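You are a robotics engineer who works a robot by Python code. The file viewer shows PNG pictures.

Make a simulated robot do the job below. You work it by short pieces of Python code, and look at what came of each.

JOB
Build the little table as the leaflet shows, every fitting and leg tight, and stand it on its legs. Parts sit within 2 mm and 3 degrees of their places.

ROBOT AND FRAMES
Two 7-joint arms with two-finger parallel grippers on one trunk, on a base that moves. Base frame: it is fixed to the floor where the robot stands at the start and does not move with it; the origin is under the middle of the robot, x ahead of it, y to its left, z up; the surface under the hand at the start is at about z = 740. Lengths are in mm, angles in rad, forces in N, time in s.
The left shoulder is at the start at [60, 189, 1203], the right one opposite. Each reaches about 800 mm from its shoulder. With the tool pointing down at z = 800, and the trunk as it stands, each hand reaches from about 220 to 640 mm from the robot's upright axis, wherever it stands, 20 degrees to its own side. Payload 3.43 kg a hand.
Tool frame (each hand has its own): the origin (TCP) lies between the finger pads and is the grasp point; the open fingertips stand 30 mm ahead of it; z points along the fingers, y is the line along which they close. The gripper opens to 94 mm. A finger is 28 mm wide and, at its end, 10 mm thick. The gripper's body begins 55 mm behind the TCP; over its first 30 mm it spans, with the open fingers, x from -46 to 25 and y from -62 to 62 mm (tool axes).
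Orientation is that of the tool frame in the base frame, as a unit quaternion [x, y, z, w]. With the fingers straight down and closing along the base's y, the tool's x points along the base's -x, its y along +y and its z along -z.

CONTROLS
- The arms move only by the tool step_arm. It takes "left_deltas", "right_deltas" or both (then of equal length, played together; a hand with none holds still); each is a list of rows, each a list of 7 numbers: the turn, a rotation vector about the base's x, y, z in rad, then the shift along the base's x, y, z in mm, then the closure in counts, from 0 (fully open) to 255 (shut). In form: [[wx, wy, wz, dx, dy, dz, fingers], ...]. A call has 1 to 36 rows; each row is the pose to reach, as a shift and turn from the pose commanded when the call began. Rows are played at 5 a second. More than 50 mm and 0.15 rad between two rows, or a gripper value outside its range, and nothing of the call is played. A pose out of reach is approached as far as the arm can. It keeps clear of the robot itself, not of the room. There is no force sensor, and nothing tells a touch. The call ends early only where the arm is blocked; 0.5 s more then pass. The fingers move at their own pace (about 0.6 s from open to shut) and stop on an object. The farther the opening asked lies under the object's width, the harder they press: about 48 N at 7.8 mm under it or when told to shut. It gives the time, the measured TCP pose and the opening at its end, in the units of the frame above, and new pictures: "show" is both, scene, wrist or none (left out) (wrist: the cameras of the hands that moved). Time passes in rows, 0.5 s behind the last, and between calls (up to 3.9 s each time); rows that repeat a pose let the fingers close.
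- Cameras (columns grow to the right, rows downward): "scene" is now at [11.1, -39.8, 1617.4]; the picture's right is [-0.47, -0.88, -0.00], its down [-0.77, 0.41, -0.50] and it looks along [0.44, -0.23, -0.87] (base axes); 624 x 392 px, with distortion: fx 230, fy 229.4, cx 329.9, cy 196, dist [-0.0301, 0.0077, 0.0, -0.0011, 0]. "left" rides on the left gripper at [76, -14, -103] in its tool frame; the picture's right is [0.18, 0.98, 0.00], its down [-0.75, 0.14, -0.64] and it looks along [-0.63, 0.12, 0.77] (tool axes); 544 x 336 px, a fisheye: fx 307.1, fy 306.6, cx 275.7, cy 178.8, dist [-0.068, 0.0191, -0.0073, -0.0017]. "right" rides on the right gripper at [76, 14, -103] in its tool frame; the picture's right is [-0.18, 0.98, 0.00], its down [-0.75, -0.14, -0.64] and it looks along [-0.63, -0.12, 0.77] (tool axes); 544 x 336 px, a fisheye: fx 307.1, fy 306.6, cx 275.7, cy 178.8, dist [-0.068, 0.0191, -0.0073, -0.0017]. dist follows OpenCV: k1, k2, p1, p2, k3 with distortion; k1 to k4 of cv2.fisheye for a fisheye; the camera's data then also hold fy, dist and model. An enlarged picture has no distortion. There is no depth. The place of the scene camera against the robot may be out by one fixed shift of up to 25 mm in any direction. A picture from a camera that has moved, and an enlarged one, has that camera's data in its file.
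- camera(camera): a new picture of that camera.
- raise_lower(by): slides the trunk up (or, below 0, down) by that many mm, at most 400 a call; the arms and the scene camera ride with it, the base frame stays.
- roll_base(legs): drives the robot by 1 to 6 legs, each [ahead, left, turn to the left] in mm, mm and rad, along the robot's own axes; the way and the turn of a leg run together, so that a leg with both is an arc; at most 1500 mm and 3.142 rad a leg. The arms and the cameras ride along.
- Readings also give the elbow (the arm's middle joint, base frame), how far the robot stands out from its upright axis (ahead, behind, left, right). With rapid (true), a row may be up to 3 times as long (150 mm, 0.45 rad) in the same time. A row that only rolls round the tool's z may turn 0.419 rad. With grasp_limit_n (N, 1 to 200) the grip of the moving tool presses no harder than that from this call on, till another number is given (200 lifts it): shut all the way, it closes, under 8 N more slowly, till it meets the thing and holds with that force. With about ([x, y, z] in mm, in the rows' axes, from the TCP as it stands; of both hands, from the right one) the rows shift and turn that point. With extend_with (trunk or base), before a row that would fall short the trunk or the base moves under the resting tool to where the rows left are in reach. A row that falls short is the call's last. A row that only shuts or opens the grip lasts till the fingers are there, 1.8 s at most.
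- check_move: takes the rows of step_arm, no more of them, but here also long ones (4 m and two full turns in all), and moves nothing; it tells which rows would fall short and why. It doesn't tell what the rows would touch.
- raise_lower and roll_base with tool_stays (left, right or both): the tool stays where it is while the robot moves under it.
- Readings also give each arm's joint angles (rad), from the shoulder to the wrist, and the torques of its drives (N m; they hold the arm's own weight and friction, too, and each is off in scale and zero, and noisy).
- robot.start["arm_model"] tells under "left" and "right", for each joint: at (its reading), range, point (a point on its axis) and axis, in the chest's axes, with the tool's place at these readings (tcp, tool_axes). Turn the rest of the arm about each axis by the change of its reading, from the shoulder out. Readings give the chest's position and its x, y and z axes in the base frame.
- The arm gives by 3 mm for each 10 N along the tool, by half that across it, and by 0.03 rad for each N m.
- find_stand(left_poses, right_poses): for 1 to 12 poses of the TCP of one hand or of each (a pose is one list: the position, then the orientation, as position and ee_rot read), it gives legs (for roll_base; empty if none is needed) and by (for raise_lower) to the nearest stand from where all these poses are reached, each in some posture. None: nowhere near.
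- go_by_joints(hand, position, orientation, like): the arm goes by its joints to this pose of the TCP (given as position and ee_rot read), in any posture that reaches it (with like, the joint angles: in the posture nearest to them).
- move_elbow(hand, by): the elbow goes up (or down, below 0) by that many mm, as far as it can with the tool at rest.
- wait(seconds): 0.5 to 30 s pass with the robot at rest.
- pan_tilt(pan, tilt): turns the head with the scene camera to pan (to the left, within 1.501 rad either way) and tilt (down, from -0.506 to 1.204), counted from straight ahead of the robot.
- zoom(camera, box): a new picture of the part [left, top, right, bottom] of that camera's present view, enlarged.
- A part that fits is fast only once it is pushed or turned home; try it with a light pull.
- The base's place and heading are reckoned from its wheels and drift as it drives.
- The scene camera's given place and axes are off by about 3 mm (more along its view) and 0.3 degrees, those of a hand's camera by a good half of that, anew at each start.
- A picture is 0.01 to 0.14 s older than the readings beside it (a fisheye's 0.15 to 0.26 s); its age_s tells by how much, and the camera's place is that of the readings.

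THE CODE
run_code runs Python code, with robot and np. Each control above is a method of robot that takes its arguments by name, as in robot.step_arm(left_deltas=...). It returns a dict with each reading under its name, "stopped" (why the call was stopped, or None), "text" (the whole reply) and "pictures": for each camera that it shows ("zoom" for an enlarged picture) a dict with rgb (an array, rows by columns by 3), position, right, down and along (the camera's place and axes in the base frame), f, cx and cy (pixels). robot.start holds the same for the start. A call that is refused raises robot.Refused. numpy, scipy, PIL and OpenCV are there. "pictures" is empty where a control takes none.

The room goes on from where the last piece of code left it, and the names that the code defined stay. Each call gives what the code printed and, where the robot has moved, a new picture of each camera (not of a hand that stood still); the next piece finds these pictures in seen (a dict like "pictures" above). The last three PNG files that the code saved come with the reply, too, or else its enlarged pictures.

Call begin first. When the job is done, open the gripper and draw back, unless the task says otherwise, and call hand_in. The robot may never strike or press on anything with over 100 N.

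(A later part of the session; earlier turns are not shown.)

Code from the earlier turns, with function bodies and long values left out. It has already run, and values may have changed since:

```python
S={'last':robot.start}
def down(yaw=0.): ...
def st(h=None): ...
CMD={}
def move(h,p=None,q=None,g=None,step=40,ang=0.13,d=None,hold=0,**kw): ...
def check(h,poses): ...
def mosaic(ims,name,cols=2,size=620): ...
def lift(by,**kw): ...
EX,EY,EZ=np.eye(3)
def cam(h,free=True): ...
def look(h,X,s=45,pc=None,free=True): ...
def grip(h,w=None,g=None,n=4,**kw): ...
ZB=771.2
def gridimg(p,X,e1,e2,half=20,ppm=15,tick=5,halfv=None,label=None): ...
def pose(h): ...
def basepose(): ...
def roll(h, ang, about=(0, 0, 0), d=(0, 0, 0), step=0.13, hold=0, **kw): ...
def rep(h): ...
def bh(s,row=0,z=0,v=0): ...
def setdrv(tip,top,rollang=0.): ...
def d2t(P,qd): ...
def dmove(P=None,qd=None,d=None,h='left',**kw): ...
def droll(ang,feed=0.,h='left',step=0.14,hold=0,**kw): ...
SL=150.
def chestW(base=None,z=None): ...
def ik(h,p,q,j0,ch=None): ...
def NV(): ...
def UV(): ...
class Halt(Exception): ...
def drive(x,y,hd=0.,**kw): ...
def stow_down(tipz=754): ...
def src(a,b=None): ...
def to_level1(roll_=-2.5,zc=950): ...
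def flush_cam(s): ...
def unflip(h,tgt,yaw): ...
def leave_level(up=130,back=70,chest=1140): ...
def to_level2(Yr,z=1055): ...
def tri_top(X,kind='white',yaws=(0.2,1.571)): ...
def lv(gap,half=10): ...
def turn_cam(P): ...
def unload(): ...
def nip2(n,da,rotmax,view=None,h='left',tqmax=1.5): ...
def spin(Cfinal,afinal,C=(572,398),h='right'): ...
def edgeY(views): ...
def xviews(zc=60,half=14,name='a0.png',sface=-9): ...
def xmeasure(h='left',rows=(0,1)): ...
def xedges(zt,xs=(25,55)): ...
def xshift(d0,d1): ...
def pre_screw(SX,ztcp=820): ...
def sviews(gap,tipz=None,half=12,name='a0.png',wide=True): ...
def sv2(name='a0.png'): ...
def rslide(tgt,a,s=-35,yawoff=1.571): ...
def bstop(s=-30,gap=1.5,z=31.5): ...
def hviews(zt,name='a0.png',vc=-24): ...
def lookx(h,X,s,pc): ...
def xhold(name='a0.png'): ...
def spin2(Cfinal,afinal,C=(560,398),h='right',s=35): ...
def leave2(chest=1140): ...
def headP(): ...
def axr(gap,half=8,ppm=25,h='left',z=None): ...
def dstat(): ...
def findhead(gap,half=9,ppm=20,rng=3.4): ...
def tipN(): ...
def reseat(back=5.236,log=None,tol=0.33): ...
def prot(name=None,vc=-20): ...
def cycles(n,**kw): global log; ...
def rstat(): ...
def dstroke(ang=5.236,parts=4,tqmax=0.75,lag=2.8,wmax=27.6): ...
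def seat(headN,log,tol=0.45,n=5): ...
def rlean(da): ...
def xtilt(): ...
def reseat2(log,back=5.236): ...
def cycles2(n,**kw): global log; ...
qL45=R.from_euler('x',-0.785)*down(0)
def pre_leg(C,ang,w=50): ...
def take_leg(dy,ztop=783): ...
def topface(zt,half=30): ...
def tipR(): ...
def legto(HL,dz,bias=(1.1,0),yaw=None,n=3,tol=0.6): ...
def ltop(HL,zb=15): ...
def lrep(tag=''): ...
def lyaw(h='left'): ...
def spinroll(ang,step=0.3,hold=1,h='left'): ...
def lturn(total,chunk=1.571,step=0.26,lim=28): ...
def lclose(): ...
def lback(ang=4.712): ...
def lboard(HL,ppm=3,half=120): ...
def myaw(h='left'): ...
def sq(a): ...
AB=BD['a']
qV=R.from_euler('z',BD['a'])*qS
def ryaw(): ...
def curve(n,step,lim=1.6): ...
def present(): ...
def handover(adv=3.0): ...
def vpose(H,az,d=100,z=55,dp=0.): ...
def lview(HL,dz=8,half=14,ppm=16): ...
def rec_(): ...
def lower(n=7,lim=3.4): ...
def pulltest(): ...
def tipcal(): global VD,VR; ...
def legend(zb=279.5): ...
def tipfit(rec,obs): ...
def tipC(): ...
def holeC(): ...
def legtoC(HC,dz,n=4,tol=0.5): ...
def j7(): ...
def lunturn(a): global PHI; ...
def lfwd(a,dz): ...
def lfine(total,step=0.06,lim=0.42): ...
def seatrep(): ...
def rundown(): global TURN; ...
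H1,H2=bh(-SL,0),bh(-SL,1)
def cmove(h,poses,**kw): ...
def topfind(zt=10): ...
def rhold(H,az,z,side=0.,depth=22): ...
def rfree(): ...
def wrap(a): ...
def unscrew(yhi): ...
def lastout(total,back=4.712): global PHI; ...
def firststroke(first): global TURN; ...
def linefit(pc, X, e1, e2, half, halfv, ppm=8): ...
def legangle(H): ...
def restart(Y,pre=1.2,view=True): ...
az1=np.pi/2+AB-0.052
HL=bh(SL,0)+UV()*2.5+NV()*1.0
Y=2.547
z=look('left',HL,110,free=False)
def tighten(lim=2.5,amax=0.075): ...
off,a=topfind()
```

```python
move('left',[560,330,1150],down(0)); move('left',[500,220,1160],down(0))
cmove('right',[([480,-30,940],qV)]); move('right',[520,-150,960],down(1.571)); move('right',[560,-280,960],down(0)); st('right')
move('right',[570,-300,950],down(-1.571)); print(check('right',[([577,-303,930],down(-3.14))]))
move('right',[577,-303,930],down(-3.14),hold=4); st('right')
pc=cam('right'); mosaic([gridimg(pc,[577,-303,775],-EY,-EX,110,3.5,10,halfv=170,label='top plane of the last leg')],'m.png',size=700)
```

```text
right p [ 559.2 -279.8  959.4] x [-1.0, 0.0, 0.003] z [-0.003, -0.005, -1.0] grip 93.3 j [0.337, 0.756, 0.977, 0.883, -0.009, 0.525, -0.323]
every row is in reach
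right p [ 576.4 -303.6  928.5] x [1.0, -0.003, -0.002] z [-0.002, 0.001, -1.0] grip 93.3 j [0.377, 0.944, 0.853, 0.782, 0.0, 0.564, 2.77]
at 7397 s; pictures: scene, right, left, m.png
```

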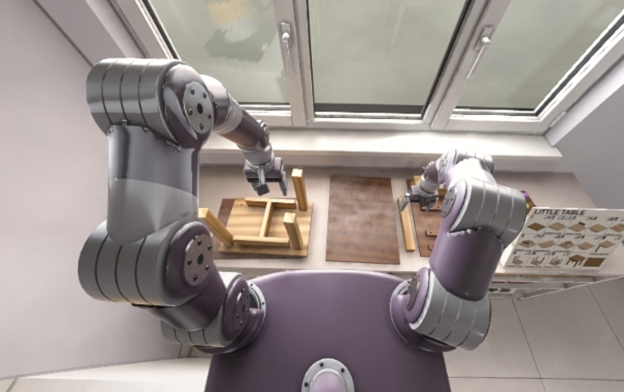

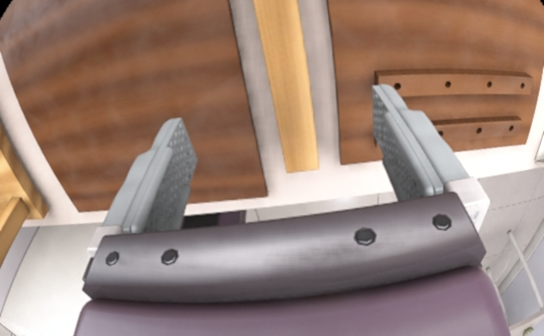

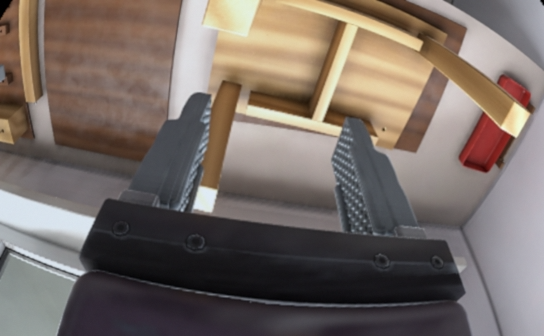

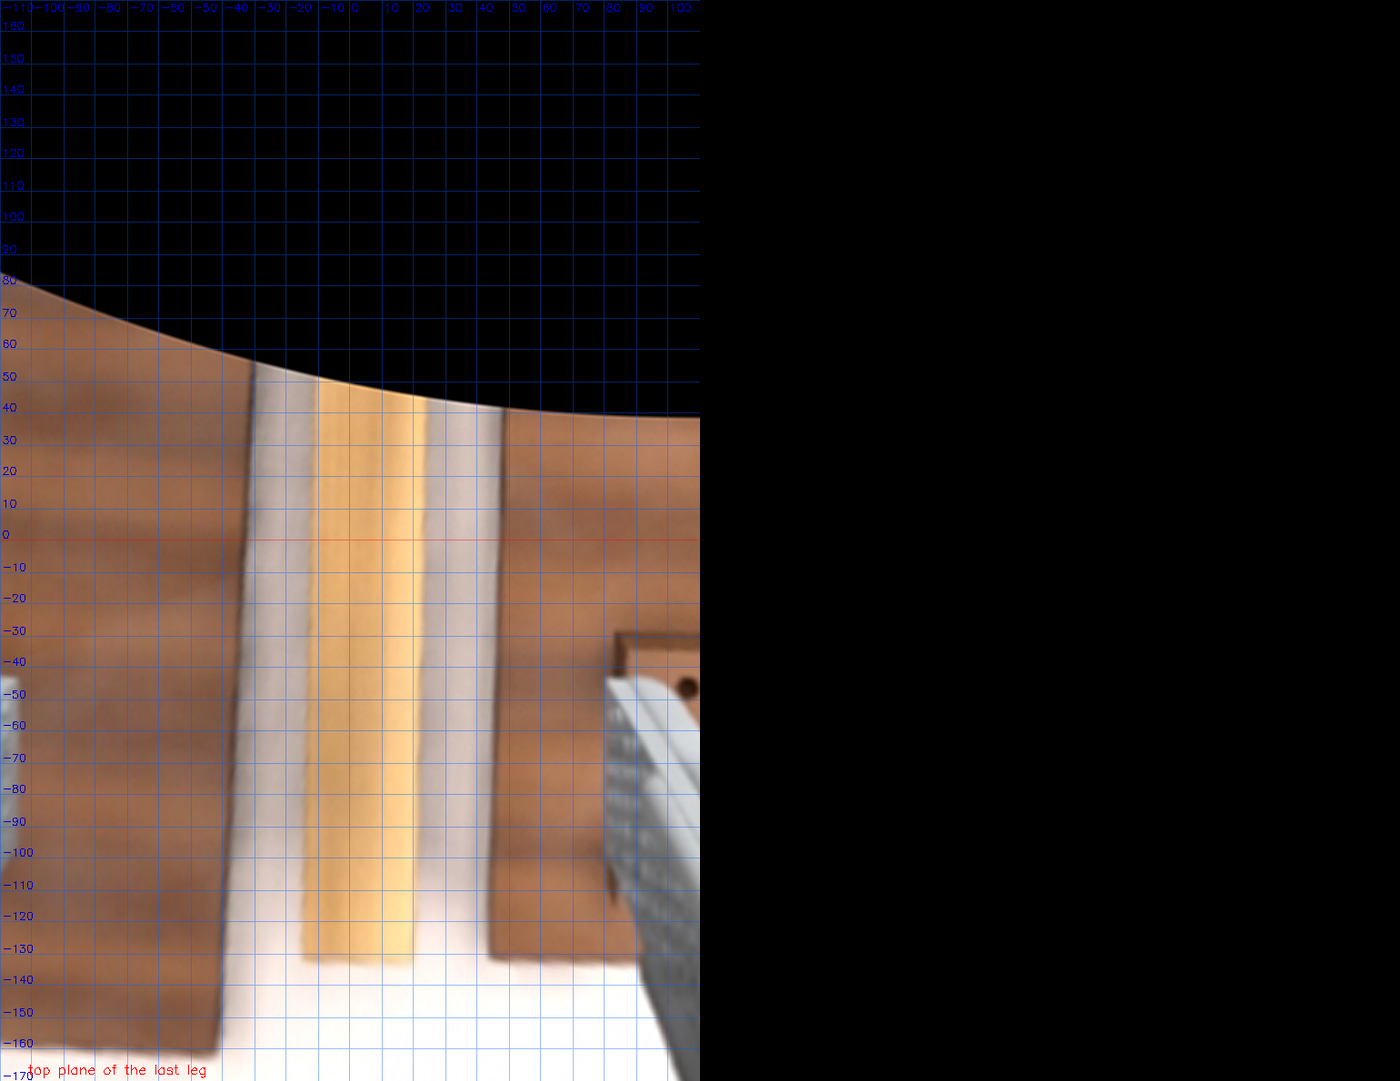

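```python
im=pre_leg([579,-308.6,775.5],-3.1646,w=52); st('right'); mosaic([im],'m.png',size=400)
```

```text
right p [ 579.2 -310.4  860.5] x [1.0, -0.027, 0.001] z [0.001, 0.004, -1.0] grip 52.6 j [0.391, 1.241, 0.735, 0.613, 0.007, 0.552, 2.777]
at 7398 s; pictures: scene, right, m.png
```

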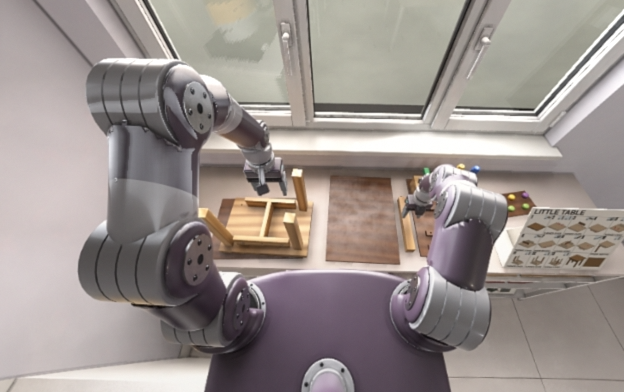

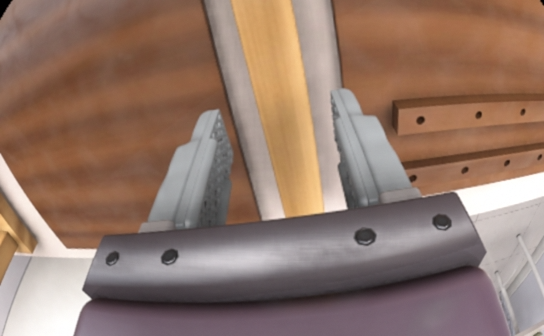

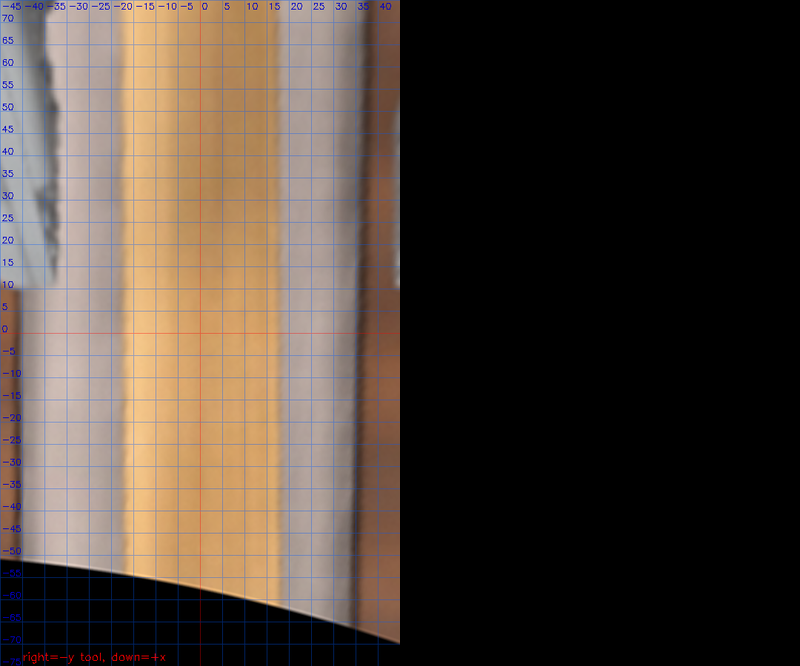

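```python
t=check('right',[([579,-309.5,820],CMD['right'][1]),([579,-309.5,783],CMD['right'][1])]); print(t,S['last']['chest position'])
if 'every row' not in t:
    move('left',d=[0,0,40]); lift(-70,tool_stays='right'); st('left'); st('right')
take_leg(-0.6,ztop=779)
move('right',[500,-180,965]); move('right',[500,-120,960],down(-1.571))
mosaic([present()],'m.png')
```

```text
every row is in reach [58.4, 51.4, 1322.0]
[-0.3 -1.5 -0.7 -0.9]
p [ 577.5 -310.1  783.5] err [-1.5 -0.9 -1.5] rot(tool) [4. 1. 2.] j7 2.775 tq7 -0.06 w 35.5
every row is in reach
right p [ 479.1 -111.1  985. ] x [-0.008, -0.707, -0.708] z [0.0, 0.708, -0.707] grip 35.5 j [0.353, 0.565, 1.323, 0.948, 0.988, 0.923, -2.775]
left p [ 481.9   47.7 1106.6] x [-1.0, -0.016, 0.004] z [0.009, -0.707, -0.707] grip 56.4 j [-0.147, 0.208, 1.091, 1.47, 1.353, 0.798, -1.042]
at 7423 s; pictures: scene, right, left, m.png
```

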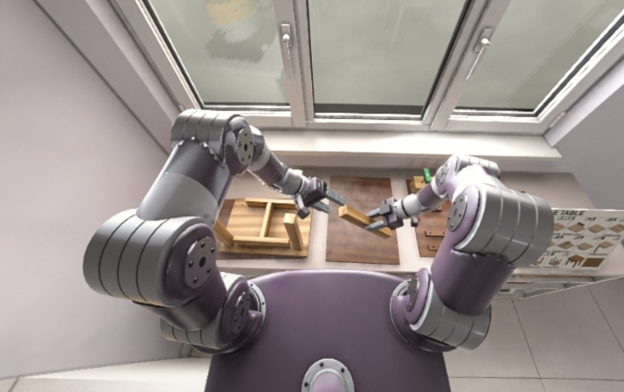

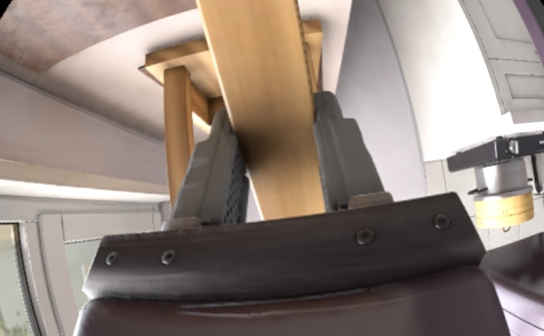

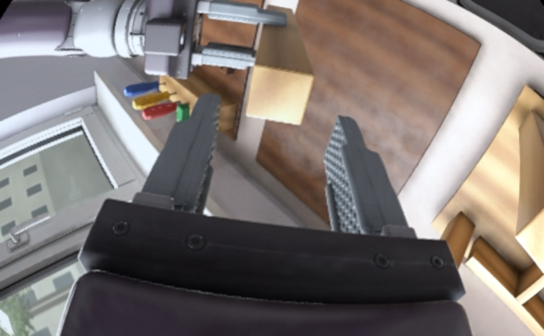

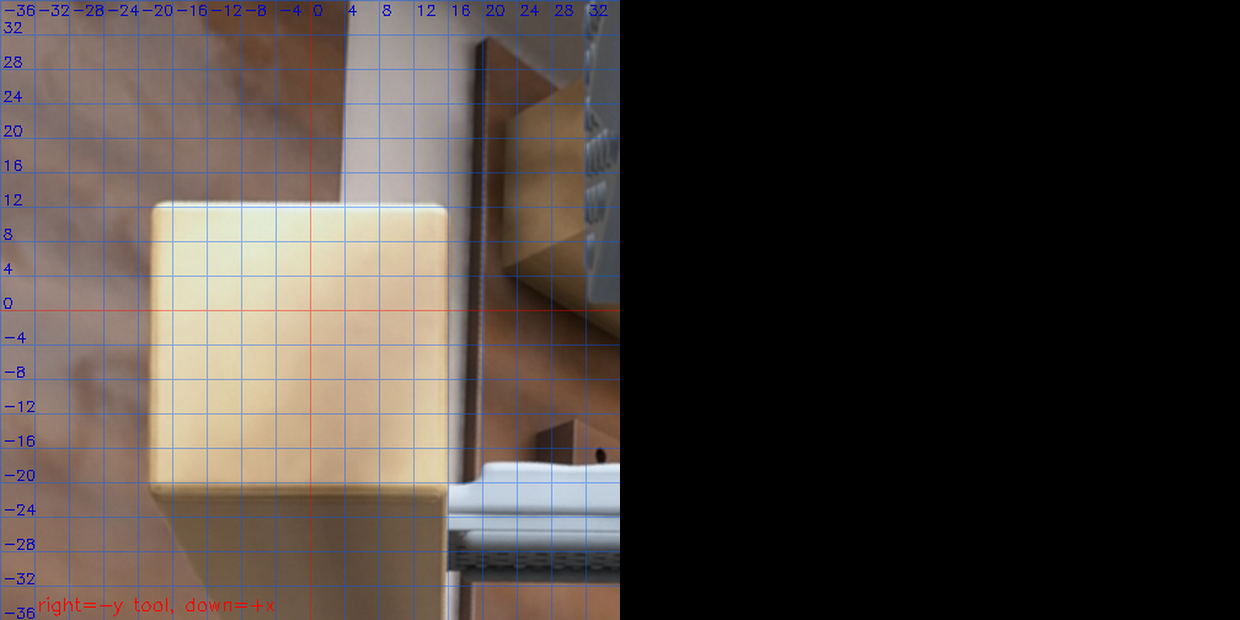

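```python
move('left',d=qL45.apply([1.5,1.7,51]),step=15,hold=4); off,a=topfind(); mosaic([a],'m.png'); rep('left')
```

```text
leg top in tool: x 1.1 y -0.2 width 34.5
p [ 479.6   10.5 1068.9] err [1.1 0.5 0.3] rot(tool) [ -3.  -4. -12.] j7 -1.096 tq7 0.01 w 56.4
at 7425 s; pictures: scene, left, m.png
```

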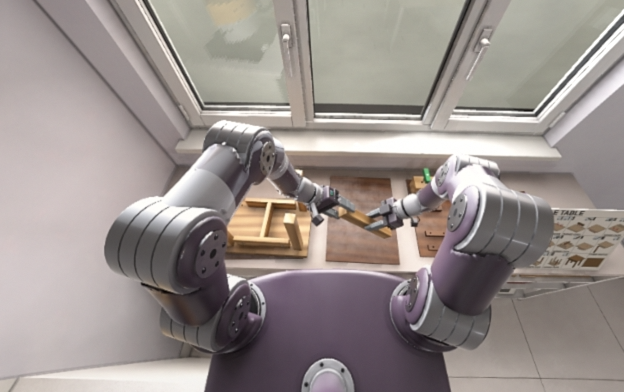

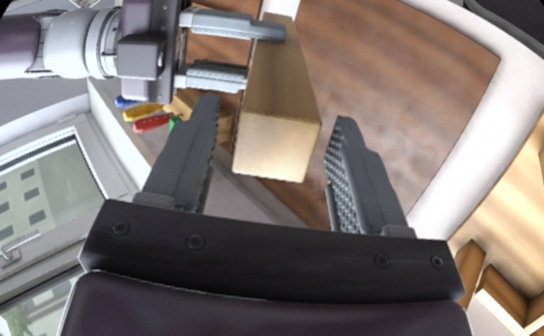

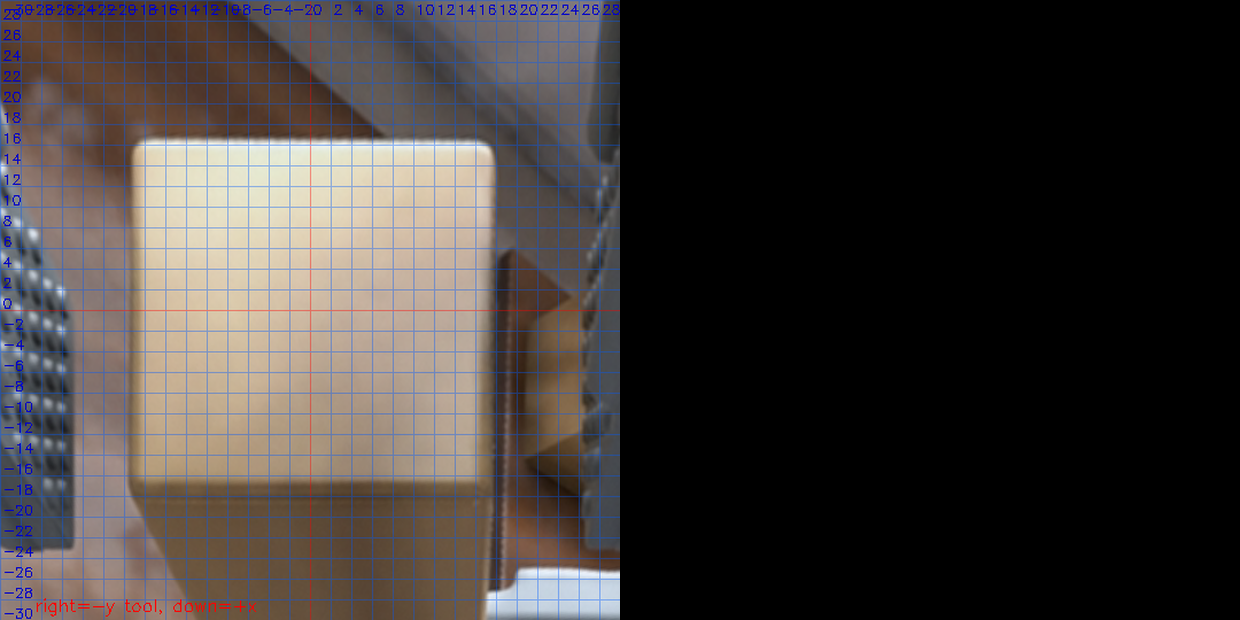

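```python
move('left',d=qL45.apply([-0.8,0,0])); handover(3.5); move('left',hold=3)
a=legend(280); off,b=topfind()
H4=bh(SL,1); jl=np.array(S['last']['left_joint angles']); jr=np.array([-0.3,1.1,1.3,0.4,1.7,0.7,-2.75]); ch0=chestW(); print(ch0[0])
for cz in (1320,1350,1380,1410):
    ch=(np.r_[ch0[0][:2],cz],ch0[1]); o=[]
    for p in (H4+[0,0,278],H4+[0,0,305],np.array([572,470,1145.])): j,e=ik('left',p,down(0),jl,ch); o.append((j[[3,5]].round(2),round(e,1)))
    for z_ in (100,160): j,e=ik('right',*vpose(H1,az1,21,z_),jr,ch); o.append((j[[3,5]].round(2),round(e,1)))
    print(cz,o)
mosaic([a,b],'m.png')
```

```text
p [ 479.8    7.3 1065.9] err [ 0.5 -0.2 -0.2] rot(tool) [ 0. -5. -6.] j7 -1.101 tq7 0.11 w 35.5
p [ 479.3 -110.9  984.8] err [-0.7 -0.9 -0.2] rot(tool) [5. 1. 9.] j7 -2.777 tq7 -0.22 w 35.5
p [ 481.6    7.2 1064.5] err [ 2.3 -0.4 -1.6] rot(tool) [-12.  -4. -11.] j7 -1.091 tq7 -0.01 w 35.4
leg top in tool: x -1.4 y 1.8 width 34.8
[  99.06   47.72 1325.6 ]
1320 [(array([1.  , 0.96]), np.float64(0.7)), (array([1.07, 0.96]), np.float64(3.5)), (array([1.33, 0.84]), np.float64(0.0)), (array([0.4 , 0.73]), np.float64(0.0)), (array([0.59, 0.73]), np.float64(0.0))]
1350 [(array([0.79, 0.96]), np.float64(0.0)), (array([0.98, 0.96]), np.float64(0.5)), (array([1.32, 0.78]), np.float64(0.0)), (array([0.33, 0.73]), np.float64(0.0)), (array([0.49, 0.73]), np.float64(0.0))]
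1380 [(array([0.71, 0.95]), np.float64(0.0)), (array([0.77, 0.96]), np.float64(0.0)), (array([1.3 , 0.72]), np.float64(0.0)), (array([0.27, 0.73]), np.float64(0.0)), (array([0.4 , 0.73]), np.float64(0.0))]
1410 [(array([0.63, 0.95]), np.float64(0.0)), (array([0.7 , 0.95]), np.float64(0.0)), (array([1.27, 0.67]), np.float64(0.0)), (array([0.23, 0.73]), np.float64(0.0)), (array([0.33, 0.73]), np.float64(0.0))]
at 7433 s; pictures: scene, right, left, m.png
```

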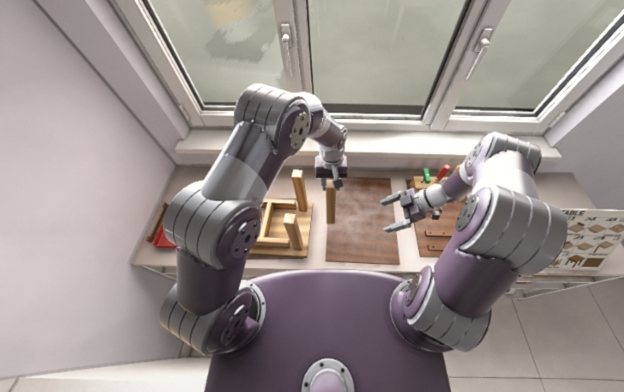

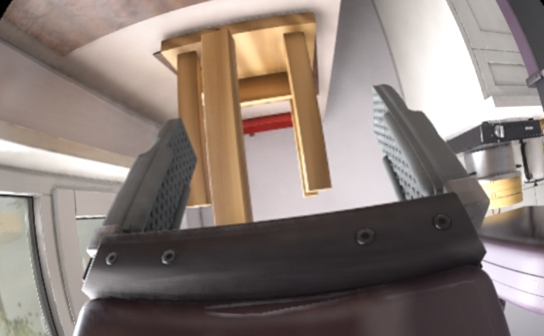

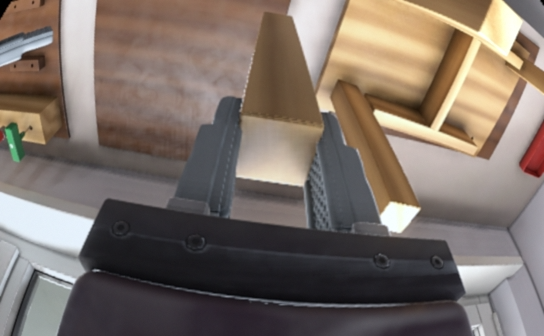

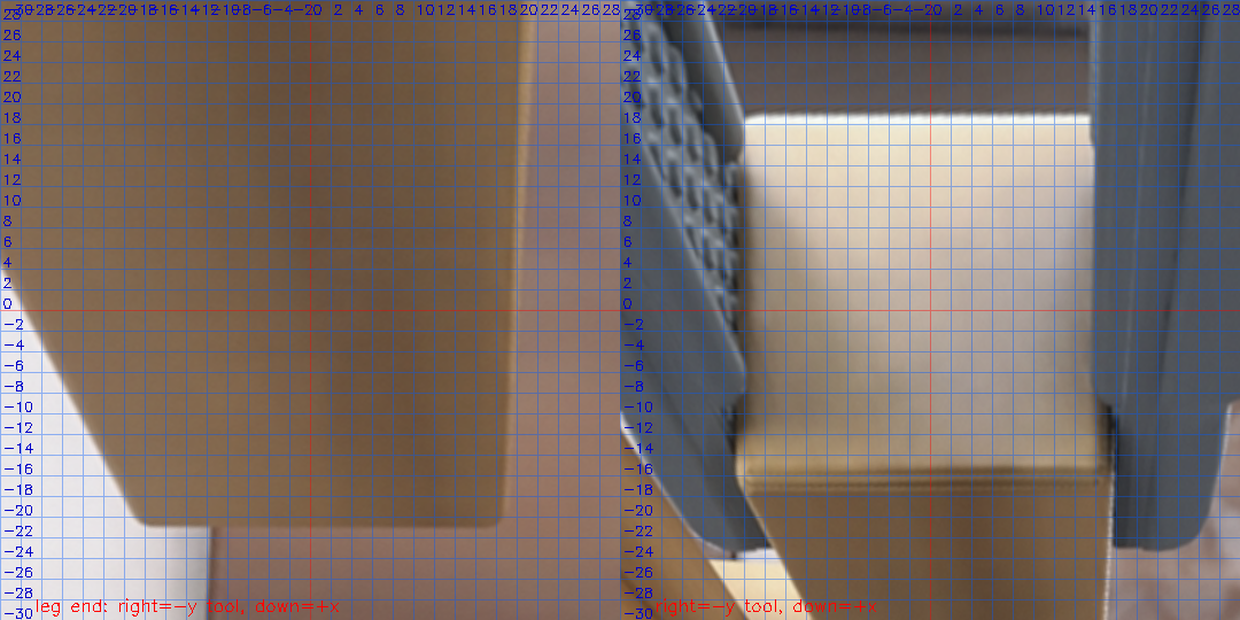

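```python
TC=np.array([3.0,-0.8,290.5]); setdrv([3.3,-1.8,290.5],[-0.8,0,9])
lift(65); st('left')
HL=H4+UV()*2.0+NV()*0.5; Y=2.565
q0=down(0)
print(check('left',[([562,40,1160],q0),([566,330,1160],q0),([575,475,1150],q0),([580,478,1085],q0),(HL+[0,0,305],q0),(HL+[0,0,275],q0)]))
move('left',[562,40,1160]); move('left',[566,330,1160]); move('left',[575,475,1150]); move('left',[580,478,1085],step=25); st('left')
dmove([585,478,ZB+20],down(AB+Y-1.2)); st('left')
ex=CMD['left'][1].apply(EX); print(ex)
dmove(HL-NV()*0+UV()*32+[0,0,20]-NV()*40,step=20); dmove(HL+UV()*32+[0,0,7],step=15,hold=4); lrep(); st('left')
z=look('left',HL,110,free=False)
print('left edge',linefit(z,HL+UV()*40,-NV(),UV(),36,6),'far edge',linefit(z,HL+NV()*40,-UV(),-NV(),30,6))
mosaic([gridimg(z,HL,-UV(),-NV(),48,7,4,label='board plane'),legend(279)],'m.png')
```

```text
left p [ 559.5   39.8 1173.7] x [-1.0, -0.006, -0.003] z [0.003, 0.003, -1.0] grip 35.4 j [-0.463, 0.654, 0.379, 1.433, -0.007, 0.672, 0.469]
every row is in reach
left p [ 580.8  479.1 1086. ] x [-1.0, -0.004, -0.003] z [0.003, 0.005, -1.0] grip 35.4 j [0.513, 0.97, 0.36, 1.162, 0.002, 0.644, -0.513]
left p [ 587.1  478.2 1082.5] x [-0.245, -0.97, -0.012] z [-0.0, 0.013, -1.0] grip 35.4 j [0.501, 0.988, 0.358, 1.136, -0.016, 0.649, 0.833]
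[-0.25 -0.97 -0.01]
NOTE: ['left hand out of reach, approached as far as the arm can: row 3 (row 3: joint 6 at its end (1 is at the shoulder); short by 12.0 mm and 0.0 rad)']
Traceback (most recent call last):
  File "code525", line 9, in <module>
    dmove(HL-NV()*0+UV()*32+[0,0,20]-NV()*40,step=20); dmove(HL+UV()*32+[0,0,7],step=15,hold=4); lrep(); st('left')
                                                       ~~~~~^^^^^^^^^^^^^^^^^^^^^^^^^^^^^^^^^^^
  File "code67", line 16, in dmove
    return move(h,*d2t(P,q0 if qd is None else qd),**kw)
  File "code9", line 33, in move
    return play(h,path,g,**kw)
  File "code201", line 6, in play
    if not soft: raise Halt('move did not finish: %s'%(r.get('extra') or r['stopped']))
                 ^^^^^^^^^^^^^^^^^^^^^^^^^^^^^^^^^^^^^^^^^^^^^^^^^^^^^^^^^^^^^^^^^^^^^^
Halt: move did not finish: ['left hand out of reach, approached as far as the arm can: row 3 (row 3: joint 6 at its end (1 is at the shoulder); short by 12.0 mm and 0.0 rad)']
at 7445 s; pictures: scene, right, left
```

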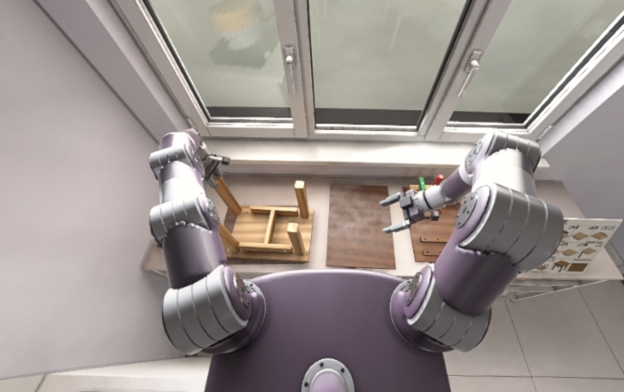

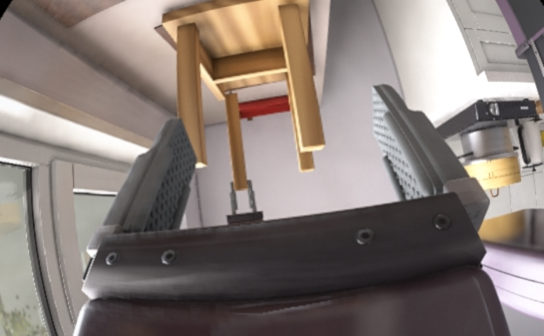

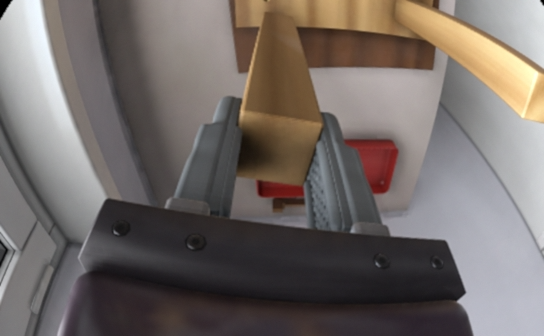

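```python
lrep(); st('left'); print(S['last']['chest position'],basepose())
z=look('left',HL,110,free=False)
mosaic([gridimg(z,HL,-UV(),-NV(),48,7,4,label='board plane'),legend(279)],'m.png')
for d in (0,10):
    print(check('left',[d2t(HL+[0,0,d],down(AB+Y-1.2))]))
```

```text
tip N -9.9 U 33.1 Z 10.3 | err N 0.0 U 0.0 Z 0.0 | rot [0. 0. 0.] tq7 -0.02 j7 0.853 w 35.4
left p [ 657.1  501.2 1072. ] x [-0.245, -0.969, -0.018] z [0.003, 0.018, -1.0] grip 35.4 j [0.475, 1.456, -0.017, 0.733, -0.017, 0.958, 0.853]
[58.9, 53.5, 1396.9] [93.45 49.43  0.  ]
Traceback (most recent call last):
  File "code526", line 3, in <module>
    mosaic([gridimg(z,HL,-UV(),-NV(),48,7,4,label='board plane'),legend(279)],'m.png')
            ~~~~~~~^^^^^^^^^^^^^^^^^^^^^^^^^^^^^^^^^^^^^^^^^^^^^
  File "code32", line 3, in gridimg
    im=rect(p,X,e1,e2,half,ppm,halfv).copy(); n=im.shape[1]; m=im.shape[0]
       ~~~~^^^^^^^^^^^^^^^^^^^^^^^^^^
  File "code18", line 10, in rect
    uv=proj(p,P.reshape(-1,3)).reshape(len(b),len(a),2).astype(np.float32)
       ~~~~^^^^^^^^^^^^^^^^^^^
  File "code4", line 17, in proj
    X=np.atleast_2d(np.array(X,float))-np.array(p['position'])
                                                ~^^^^^^^^^^^^
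TypeError: 'NoneType' object is not subscriptable
at 7445 s; pictures: none, as the robot has not moved
```

```python
qd=down(AB+Y-1.2)
ps=[d2t(HL+UV()*15-NV()*5+[0,0,9],qd),d2t(HL+[0,0,6],qd)]
print(check('left',ps+[d2t(HL+[0,0,-14],qd)]))
cmove('left',ps,hold=4); lrep(); st('left')
t_=tipC()-HL; print('tipC N %.1f U %.1f Z %.1f'%(t_@NV(),t_@UV(),t_[2]))
z=look('left',HL+UV()*10,110,free=False)
print('left edge',linefit(z,HL+UV()*40,-NV(),UV(),36,6),'far edge',linefit(z,HL+NV()*40,-UV(),-NV(),30,6))
mosaic([gridimg(z,HL,-UV(),-NV(),48,7,4,label='board plane'),legend(279)],'m.png')
```

```text
every row is in reach
 tip N 0.9 U 1.5 Z 5.8 | err N 1.8 U 0.5 Z -0.2 | rot [-4. -3. -2.] tq7 0.06 j7 0.922 w 35.4
left p [ 669.1  468.7 1067.5] x [-0.245, -0.969, -0.017] z [-0.005, 0.019, -1.0] grip 35.4 j [0.412, 1.443, -0.003, 0.752, -0.023, 0.946, 0.922]
tipC N 0.0 U 2.0 Z 5.8
left edge (-0.02, -2.5) far edge (0.016, -1.0)
at 7448 s; pictures: scene, left, m.png
```

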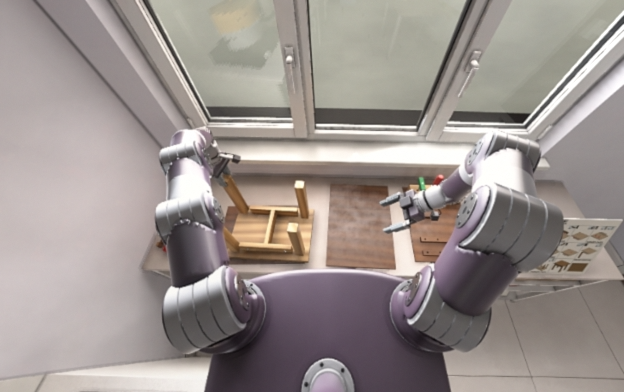

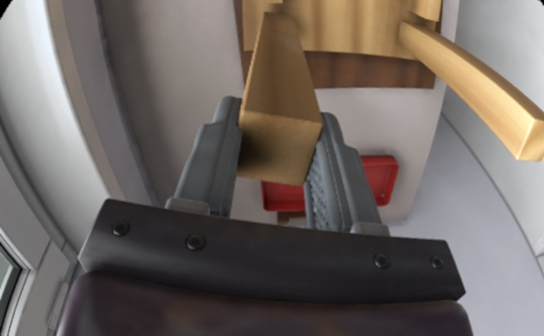

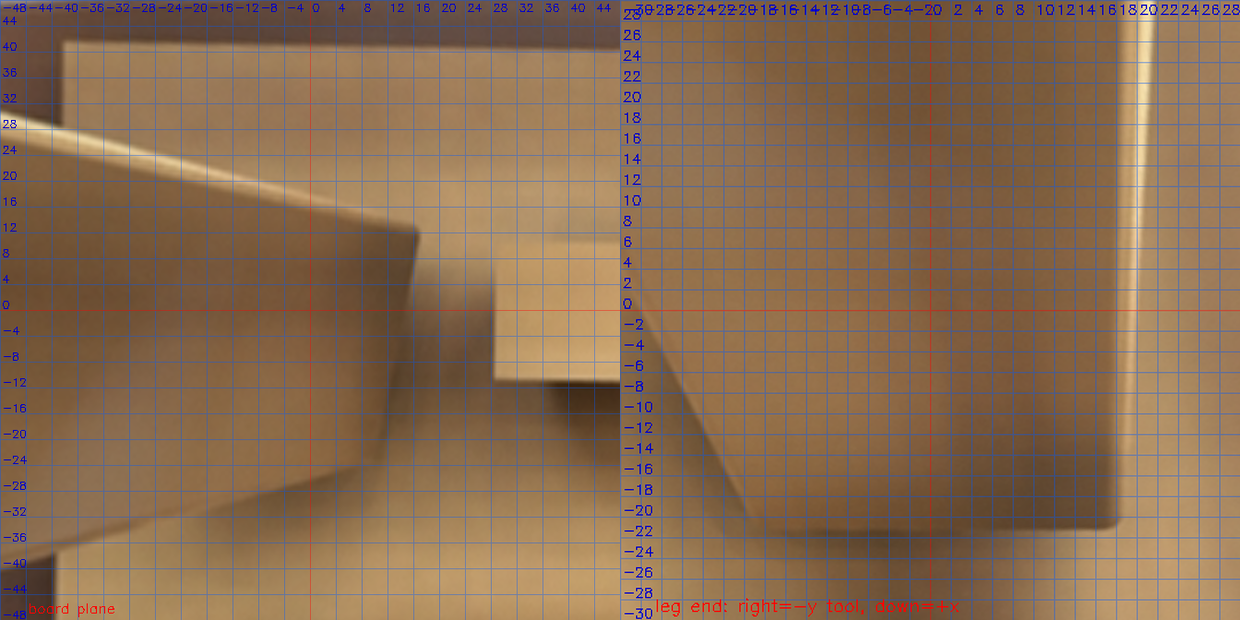

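```python
dmove(d=NV()*0.8-UV()*3.2+[0,0,-3],hold=4); lrep()
def edgecheck():
    t_=tipC()-HL; print('tipC N %.1f U %.1f Z %.1f'%(t_@NV(),t_@UV(),t_[2]))
    z=look('left',HL+UV()*10,110,free=False); return gridimg(z,HL,-UV(),-NV(),48,7,4,label='board plane')
mosaic([edgecheck()],'m.png')
```

```text
tip N 0.5 U -2.2 Z 3.2 | err N 1.4 U 0.1 Z 0.2 | rot [-6. -2. -2.] tq7 -0.02 j7 0.927 w 35.4
tipC N -0.4 U -1.8 Z 3.2
at 7449 s; pictures: scene, left, m.png
```

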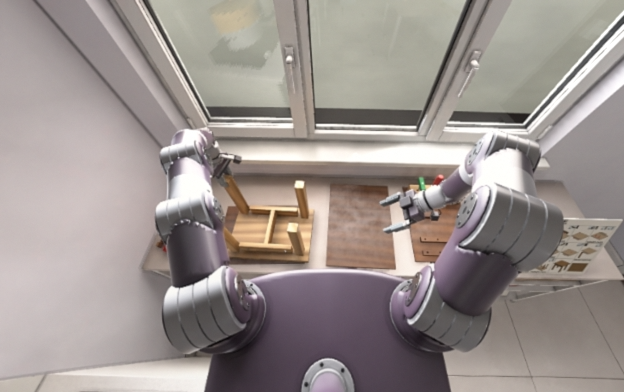

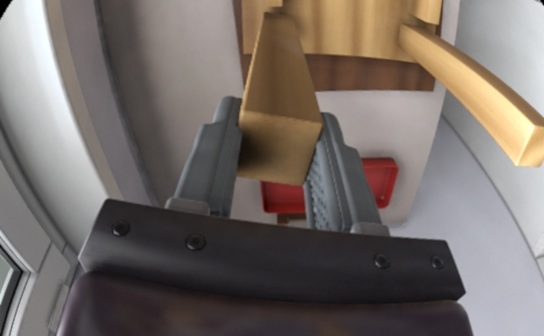

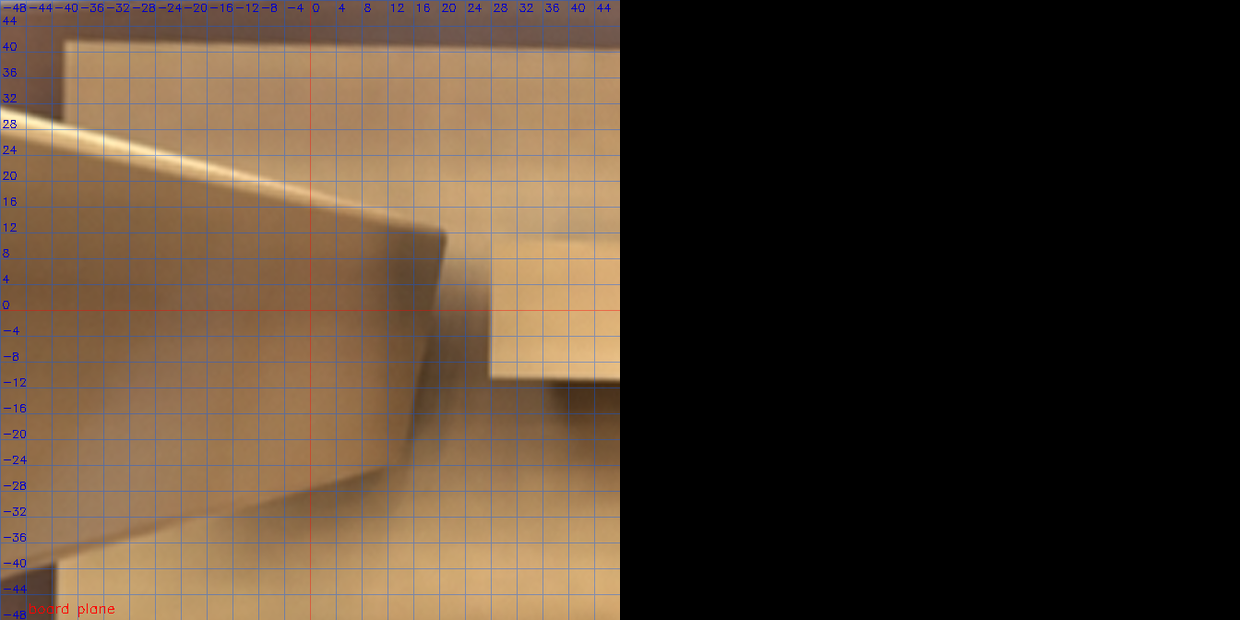

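```python
dmove(d=NV()*1.4,hold=2); lrep()
lower(n=9,lim=3.2); dmove(d=[0,0,-0.8],hold=2); a=edgecheck()
for k in range(3): droll(-0.4,step=0.07,hold=2); lrep('settle')
print('start yaw',(myaw()-AB)%(2*np.pi)); mosaic([a,edgecheck()],'m.png')
```

```text
tip N 0.9 U -3.9 Z 3.7 | err N 0.3 U -1.6 Z 0.7 | rot [-6. -2. -2.] tq7 -0.03 j7 0.929 w 35.4
 tip N 2.3 U -3.2 Z 3.5 | err N 1.7 U -0.8 Z 1.7 | rot [-6. -2. -2.] tq7 -0.03 j7 0.929 w 35.4
 tip N 1.9 U -2.9 Z 1.5 | err N 1.3 U -0.5 Z 0.9 | rot [-6. -2. -2.] tq7 -0.02 j7 0.927 w 35.4
 tip N 2.6 U -2.3 Z 0.9 | err N 2.0 U 0.0 Z 1.5 | rot [-6. -2. -2.] tq7 0.0 j7 0.927 w 35.4
 tip N 1.6 U -2.4 Z -0.2 | err N 1.0 U -0.1 Z 1.6 | rot [-6. -2. -2.] tq7 0.01 j7 0.929 w 35.4
 tip N 0.7 U -3.1 Z -3.5 | err N 0.1 U -0.8 Z -0.5 | rot [-6. -2. -2.] tq7 -0.05 j7 0.929 w 35.4
 tip N 0.7 U -2.9 Z -4.0 | err N -0.1 U -1.0 Z 0.2 | rot [-5. -4. -2.] tq7 0.04 j7 0.93 w 35.4
 tip N 2.6 U -2.6 Z -1.3 | err N 1.7 U -0.8 Z 4.1 | rot [-5. -4. -2.] tq7 0.03 j7 0.932 w 35.4
tipC N 1.8 U -2.2 Z -1.3
settle tip N 2.5 U -1.4 Z -1.3 | err N 1.4 U -0.5 Z 4.9 | rot [-2. -8.  1.] tq7 0.01 j7 1.333 w 35.4
NOTE: ['left hand out of reach, approached as far as the arm can: row 6 (row 6: joint 6 at its end (1 is at the shoulder); short by 3.0 mm and 0.07 rad)']
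Traceback (most recent call last):
  File "code529", line 3, in <module>
    for k in range(3): droll(-0.4,step=0.07,hold=2); lrep('settle')
                       ~~~~~^^^^^^^^^^^^^^^^^^^^^^^
  File "code67", line 20, in droll
    return play(h,path+[path[-1]]*hold,**kw)
  File "code201", line 6, in play
    if not soft: raise Halt('move did not finish: %s'%(r.get('extra') or r['stopped']))
                 ^^^^^^^^^^^^^^^^^^^^^^^^^^^^^^^^^^^^^^^^^^^^^^^^^^^^^^^^^^^^^^^^^^^^^^
Halt: move did not finish: ['left hand out of reach, approached as far as the arm can: row 6 (row 6: joint 6 at its end (1 is at the shoulder); short by 3.0 mm and 0.07 rad)']
at 7457 s; pictures: scene, left, 9472_zoom.png
```

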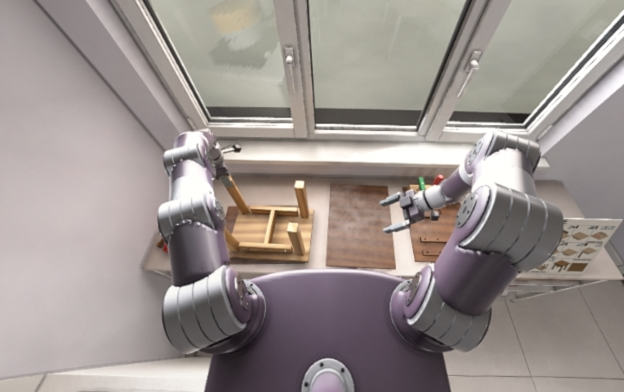

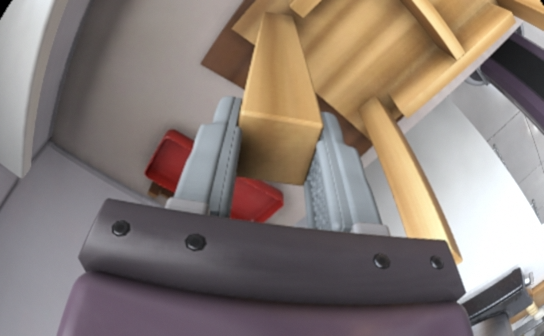

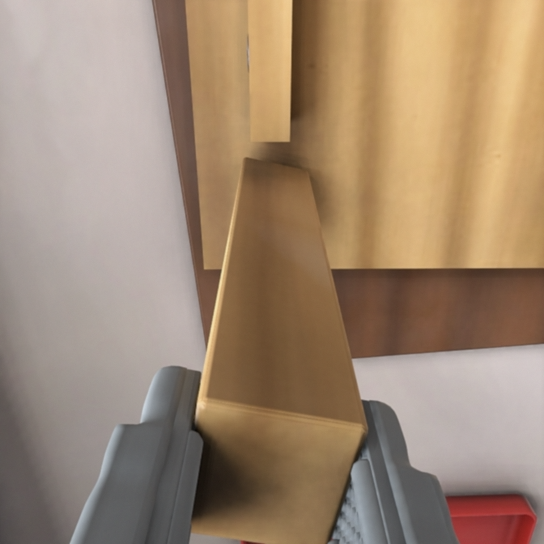

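```python
lrep(); st('left')
move('left',d=np.array([0,0,12.])-NV()*1.0,step=6,soft=True); lrep()
dmove(HL-NV()*60+UV()*5+[0,0,20],down(AB+Y-1.2),step=15); lrep()
drive(112,85,tool_stays='left'); print(basepose(),S['last']['chest position']); st('left'); st('right')
qd=down(AB+Y-1.2)
ps=[d2t(HL-NV()*30+[0,0,14],qd),d2t(HL+[0,0,8],qd)]
cmove('left',ps,hold=4); lrep(); st('left'); mosaic([edgecheck(),legend(279)],'m.png')
```

```text
tip N 1.0 U -0.0 Z -2.8 | err N 0.0 U 0.0 Z 0.0 | rot [0. 0. 0.] tq7 0.06 j7 1.667 w 35.4
left p [ 668.9  464.7 1058.9] x [0.464, -0.885, -0.025] z [-0.012, 0.022, -1.0] grip 35.4 j [0.403, 1.473, -0.005, 0.724, -0.03, 0.949, 1.667]
 tip N -1.4 U -6.1 Z 7.8 | err N -0.8 U -1.5 Z -1.4 | rot [-10.  13.  -3.] tq7 -0.01 j7 1.651 w 35.4
 tip N -62.8 U 0.5 Z 19.1 | err N 0.0 U -0.6 Z -0.9 | rot [-7. 15. -3.] tq7 0.01 j7 0.855 w 35.4
[111.73  85.28   0.  ] [93.7, 75.9, 1397.3]
left p [ 607.1  475.1 1080.6] x [-0.24, -0.971, 0.0] z [-0.019, 0.005, -1.0] grip 35.4 j [0.428, 1.028, 0.253, 1.267, -0.017, 0.602, 0.909]
right p [ 496.7 -127.4 1104. ] x [-0.003, -0.707, -0.707] z [0.0, 0.707, -0.707] grip 94.1 j [0.49, 0.592, 0.958, 1.288, 0.873, 0.956, -2.812]
 tip N 1.6 U -1.1 Z 7.8 | err N 0.2 U -1.3 Z -0.2 | rot [ 5. -1.  3.] tq7 -0.05 j7 0.965 w 35.4
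left p [ 667.5  467.  1069.5] x [-0.249, -0.968, -0.016] z [0.002, 0.016, -1.0] grip 35.4 j [0.365, 1.243, 0.136, 0.988, -0.021, 0.766, 0.965]
tipC N 0.7 U -0.6 Z 7.8
at 7464 s; pictures: scene, right, left, m.png
```

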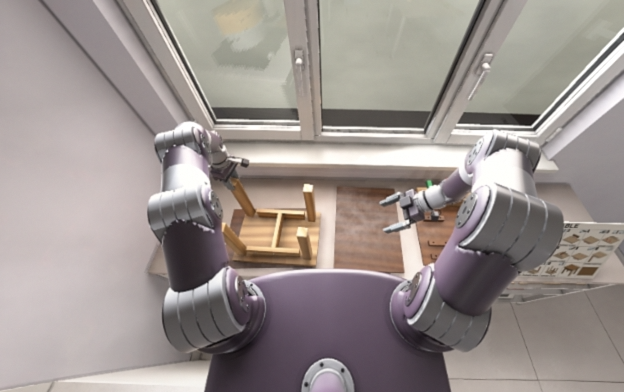

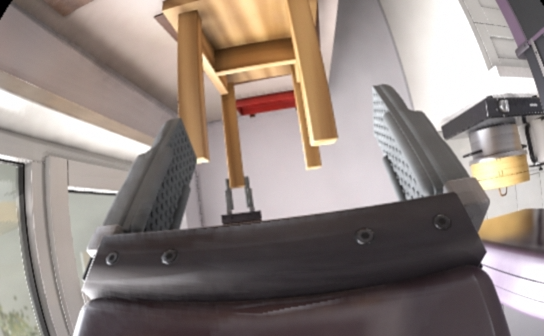

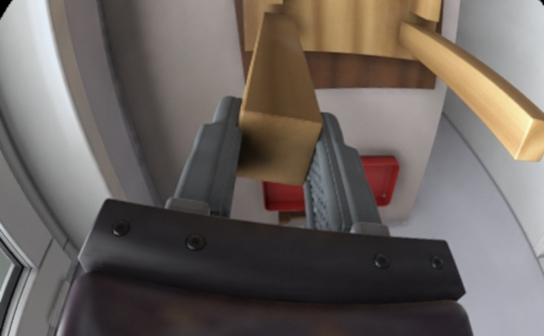

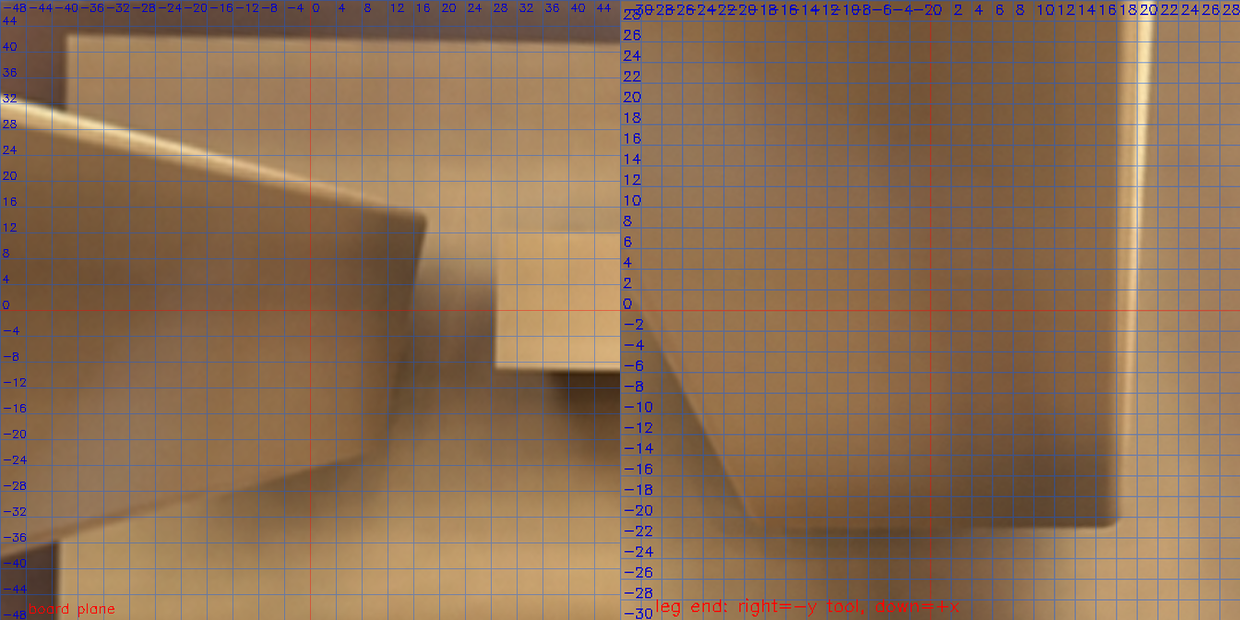

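```python
dmove(d=NV()*1.1-UV()*1.1+[0,0,-4],hold=3); lrep(); a=edgecheck()
lower(n=9,lim=3.2); dmove(d=[0,0,-0.8],hold=2)
for k in range(3): droll(-0.395,step=0.07,hold=2); lrep('settle')
print('start yaw',(myaw()-AB)%(2*np.pi)); mosaic([a,edgecheck()],'m.png')
```

```text
tip N 2.8 U -0.1 Z 3.3 | err N 0.3 U 0.9 Z -0.7 | rot [ 5. -1.  3.] tq7 0.01 j7 0.965 w 35.4
tipC N 1.8 U 0.4 Z 3.3
 tip N 2.7 U 0.1 Z 2.1 | err N 0.2 U 1.0 Z -0.7 | rot [ 5. -1.  3.] tq7 -0.03 j7 0.965 w 35.4
 tip N 2.9 U 0.0 Z 0.1 | err N 0.4 U 1.0 Z -1.5 | rot [ 5. -1.  3.] tq7 -0.07 j7 0.965 w 35.4
 tip N 3.8 U -0.4 Z -0.2 | err N 0.8 U 0.9 Z -0.6 | rot [ 6. -1.  3.] tq7 -0.01 j7 0.965 w 35.4
 tip N 2.1 U -0.6 Z -1.7 | err N -0.5 U 1.2 Z -0.9 | rot [6. 1. 3.] tq7 0.03 j7 0.963 w 35.4
 tip N 2.5 U -2.0 Z -3.5 | err N 0.2 U 0.2 Z -1.5 | rot [5. 3. 1.] tq7 0.05 j7 0.96 w 35.4
 tip N 2.9 U -2.2 Z -3.6 | err N -0.2 U -0.1 Z -0.4 | rot [8. 2. 3.] tq7 -0.04 j7 0.96 w 35.4
 tip N 2.8 U -2.4 Z -3.6 | err N 0.5 U -0.1 Z 0.8 | rot [5. 3. 3.] tq7 0.01 j7 0.962 w 35.4
 tip N 3.2 U -1.9 Z -3.9 | err N 0.9 U 0.4 Z 1.7 | rot [5. 3. 3.] tq7 0.0 j7 0.963 w 35.4
 tip N 3.7 U -1.7 Z -3.9 | err N 1.1 U 0.1 Z 2.9 | rot [6. 1. 3.] tq7 0.01 j7 0.965 w 35.4
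settle tip N 3.3 U -0.6 Z -3.9 | err N 0.8 U -0.1 Z 3.7 | rot [ 5. -1.  3.] tq7 0.01 j7 1.361 w 35.4
settle tip N 2.1 U -0.5 Z -3.0 | err N 0.5 U -0.6 Z 4.6 | rot [ 4. -2.  4.] tq7 0.03 j7 1.752 w 35.4
settle tip N 1.8 U -1.5 Z -3.0 | err N 0.8 U -0.8 Z 4.6 | rot [ 1. -1.  6.] tq7 0.02 j7 2.143 w 35.4
start yaw 2.5441839495702916
tipC N 1.0 U -2.1 Z -3.0
at 7477 s; pictures: scene, left, m.png
```

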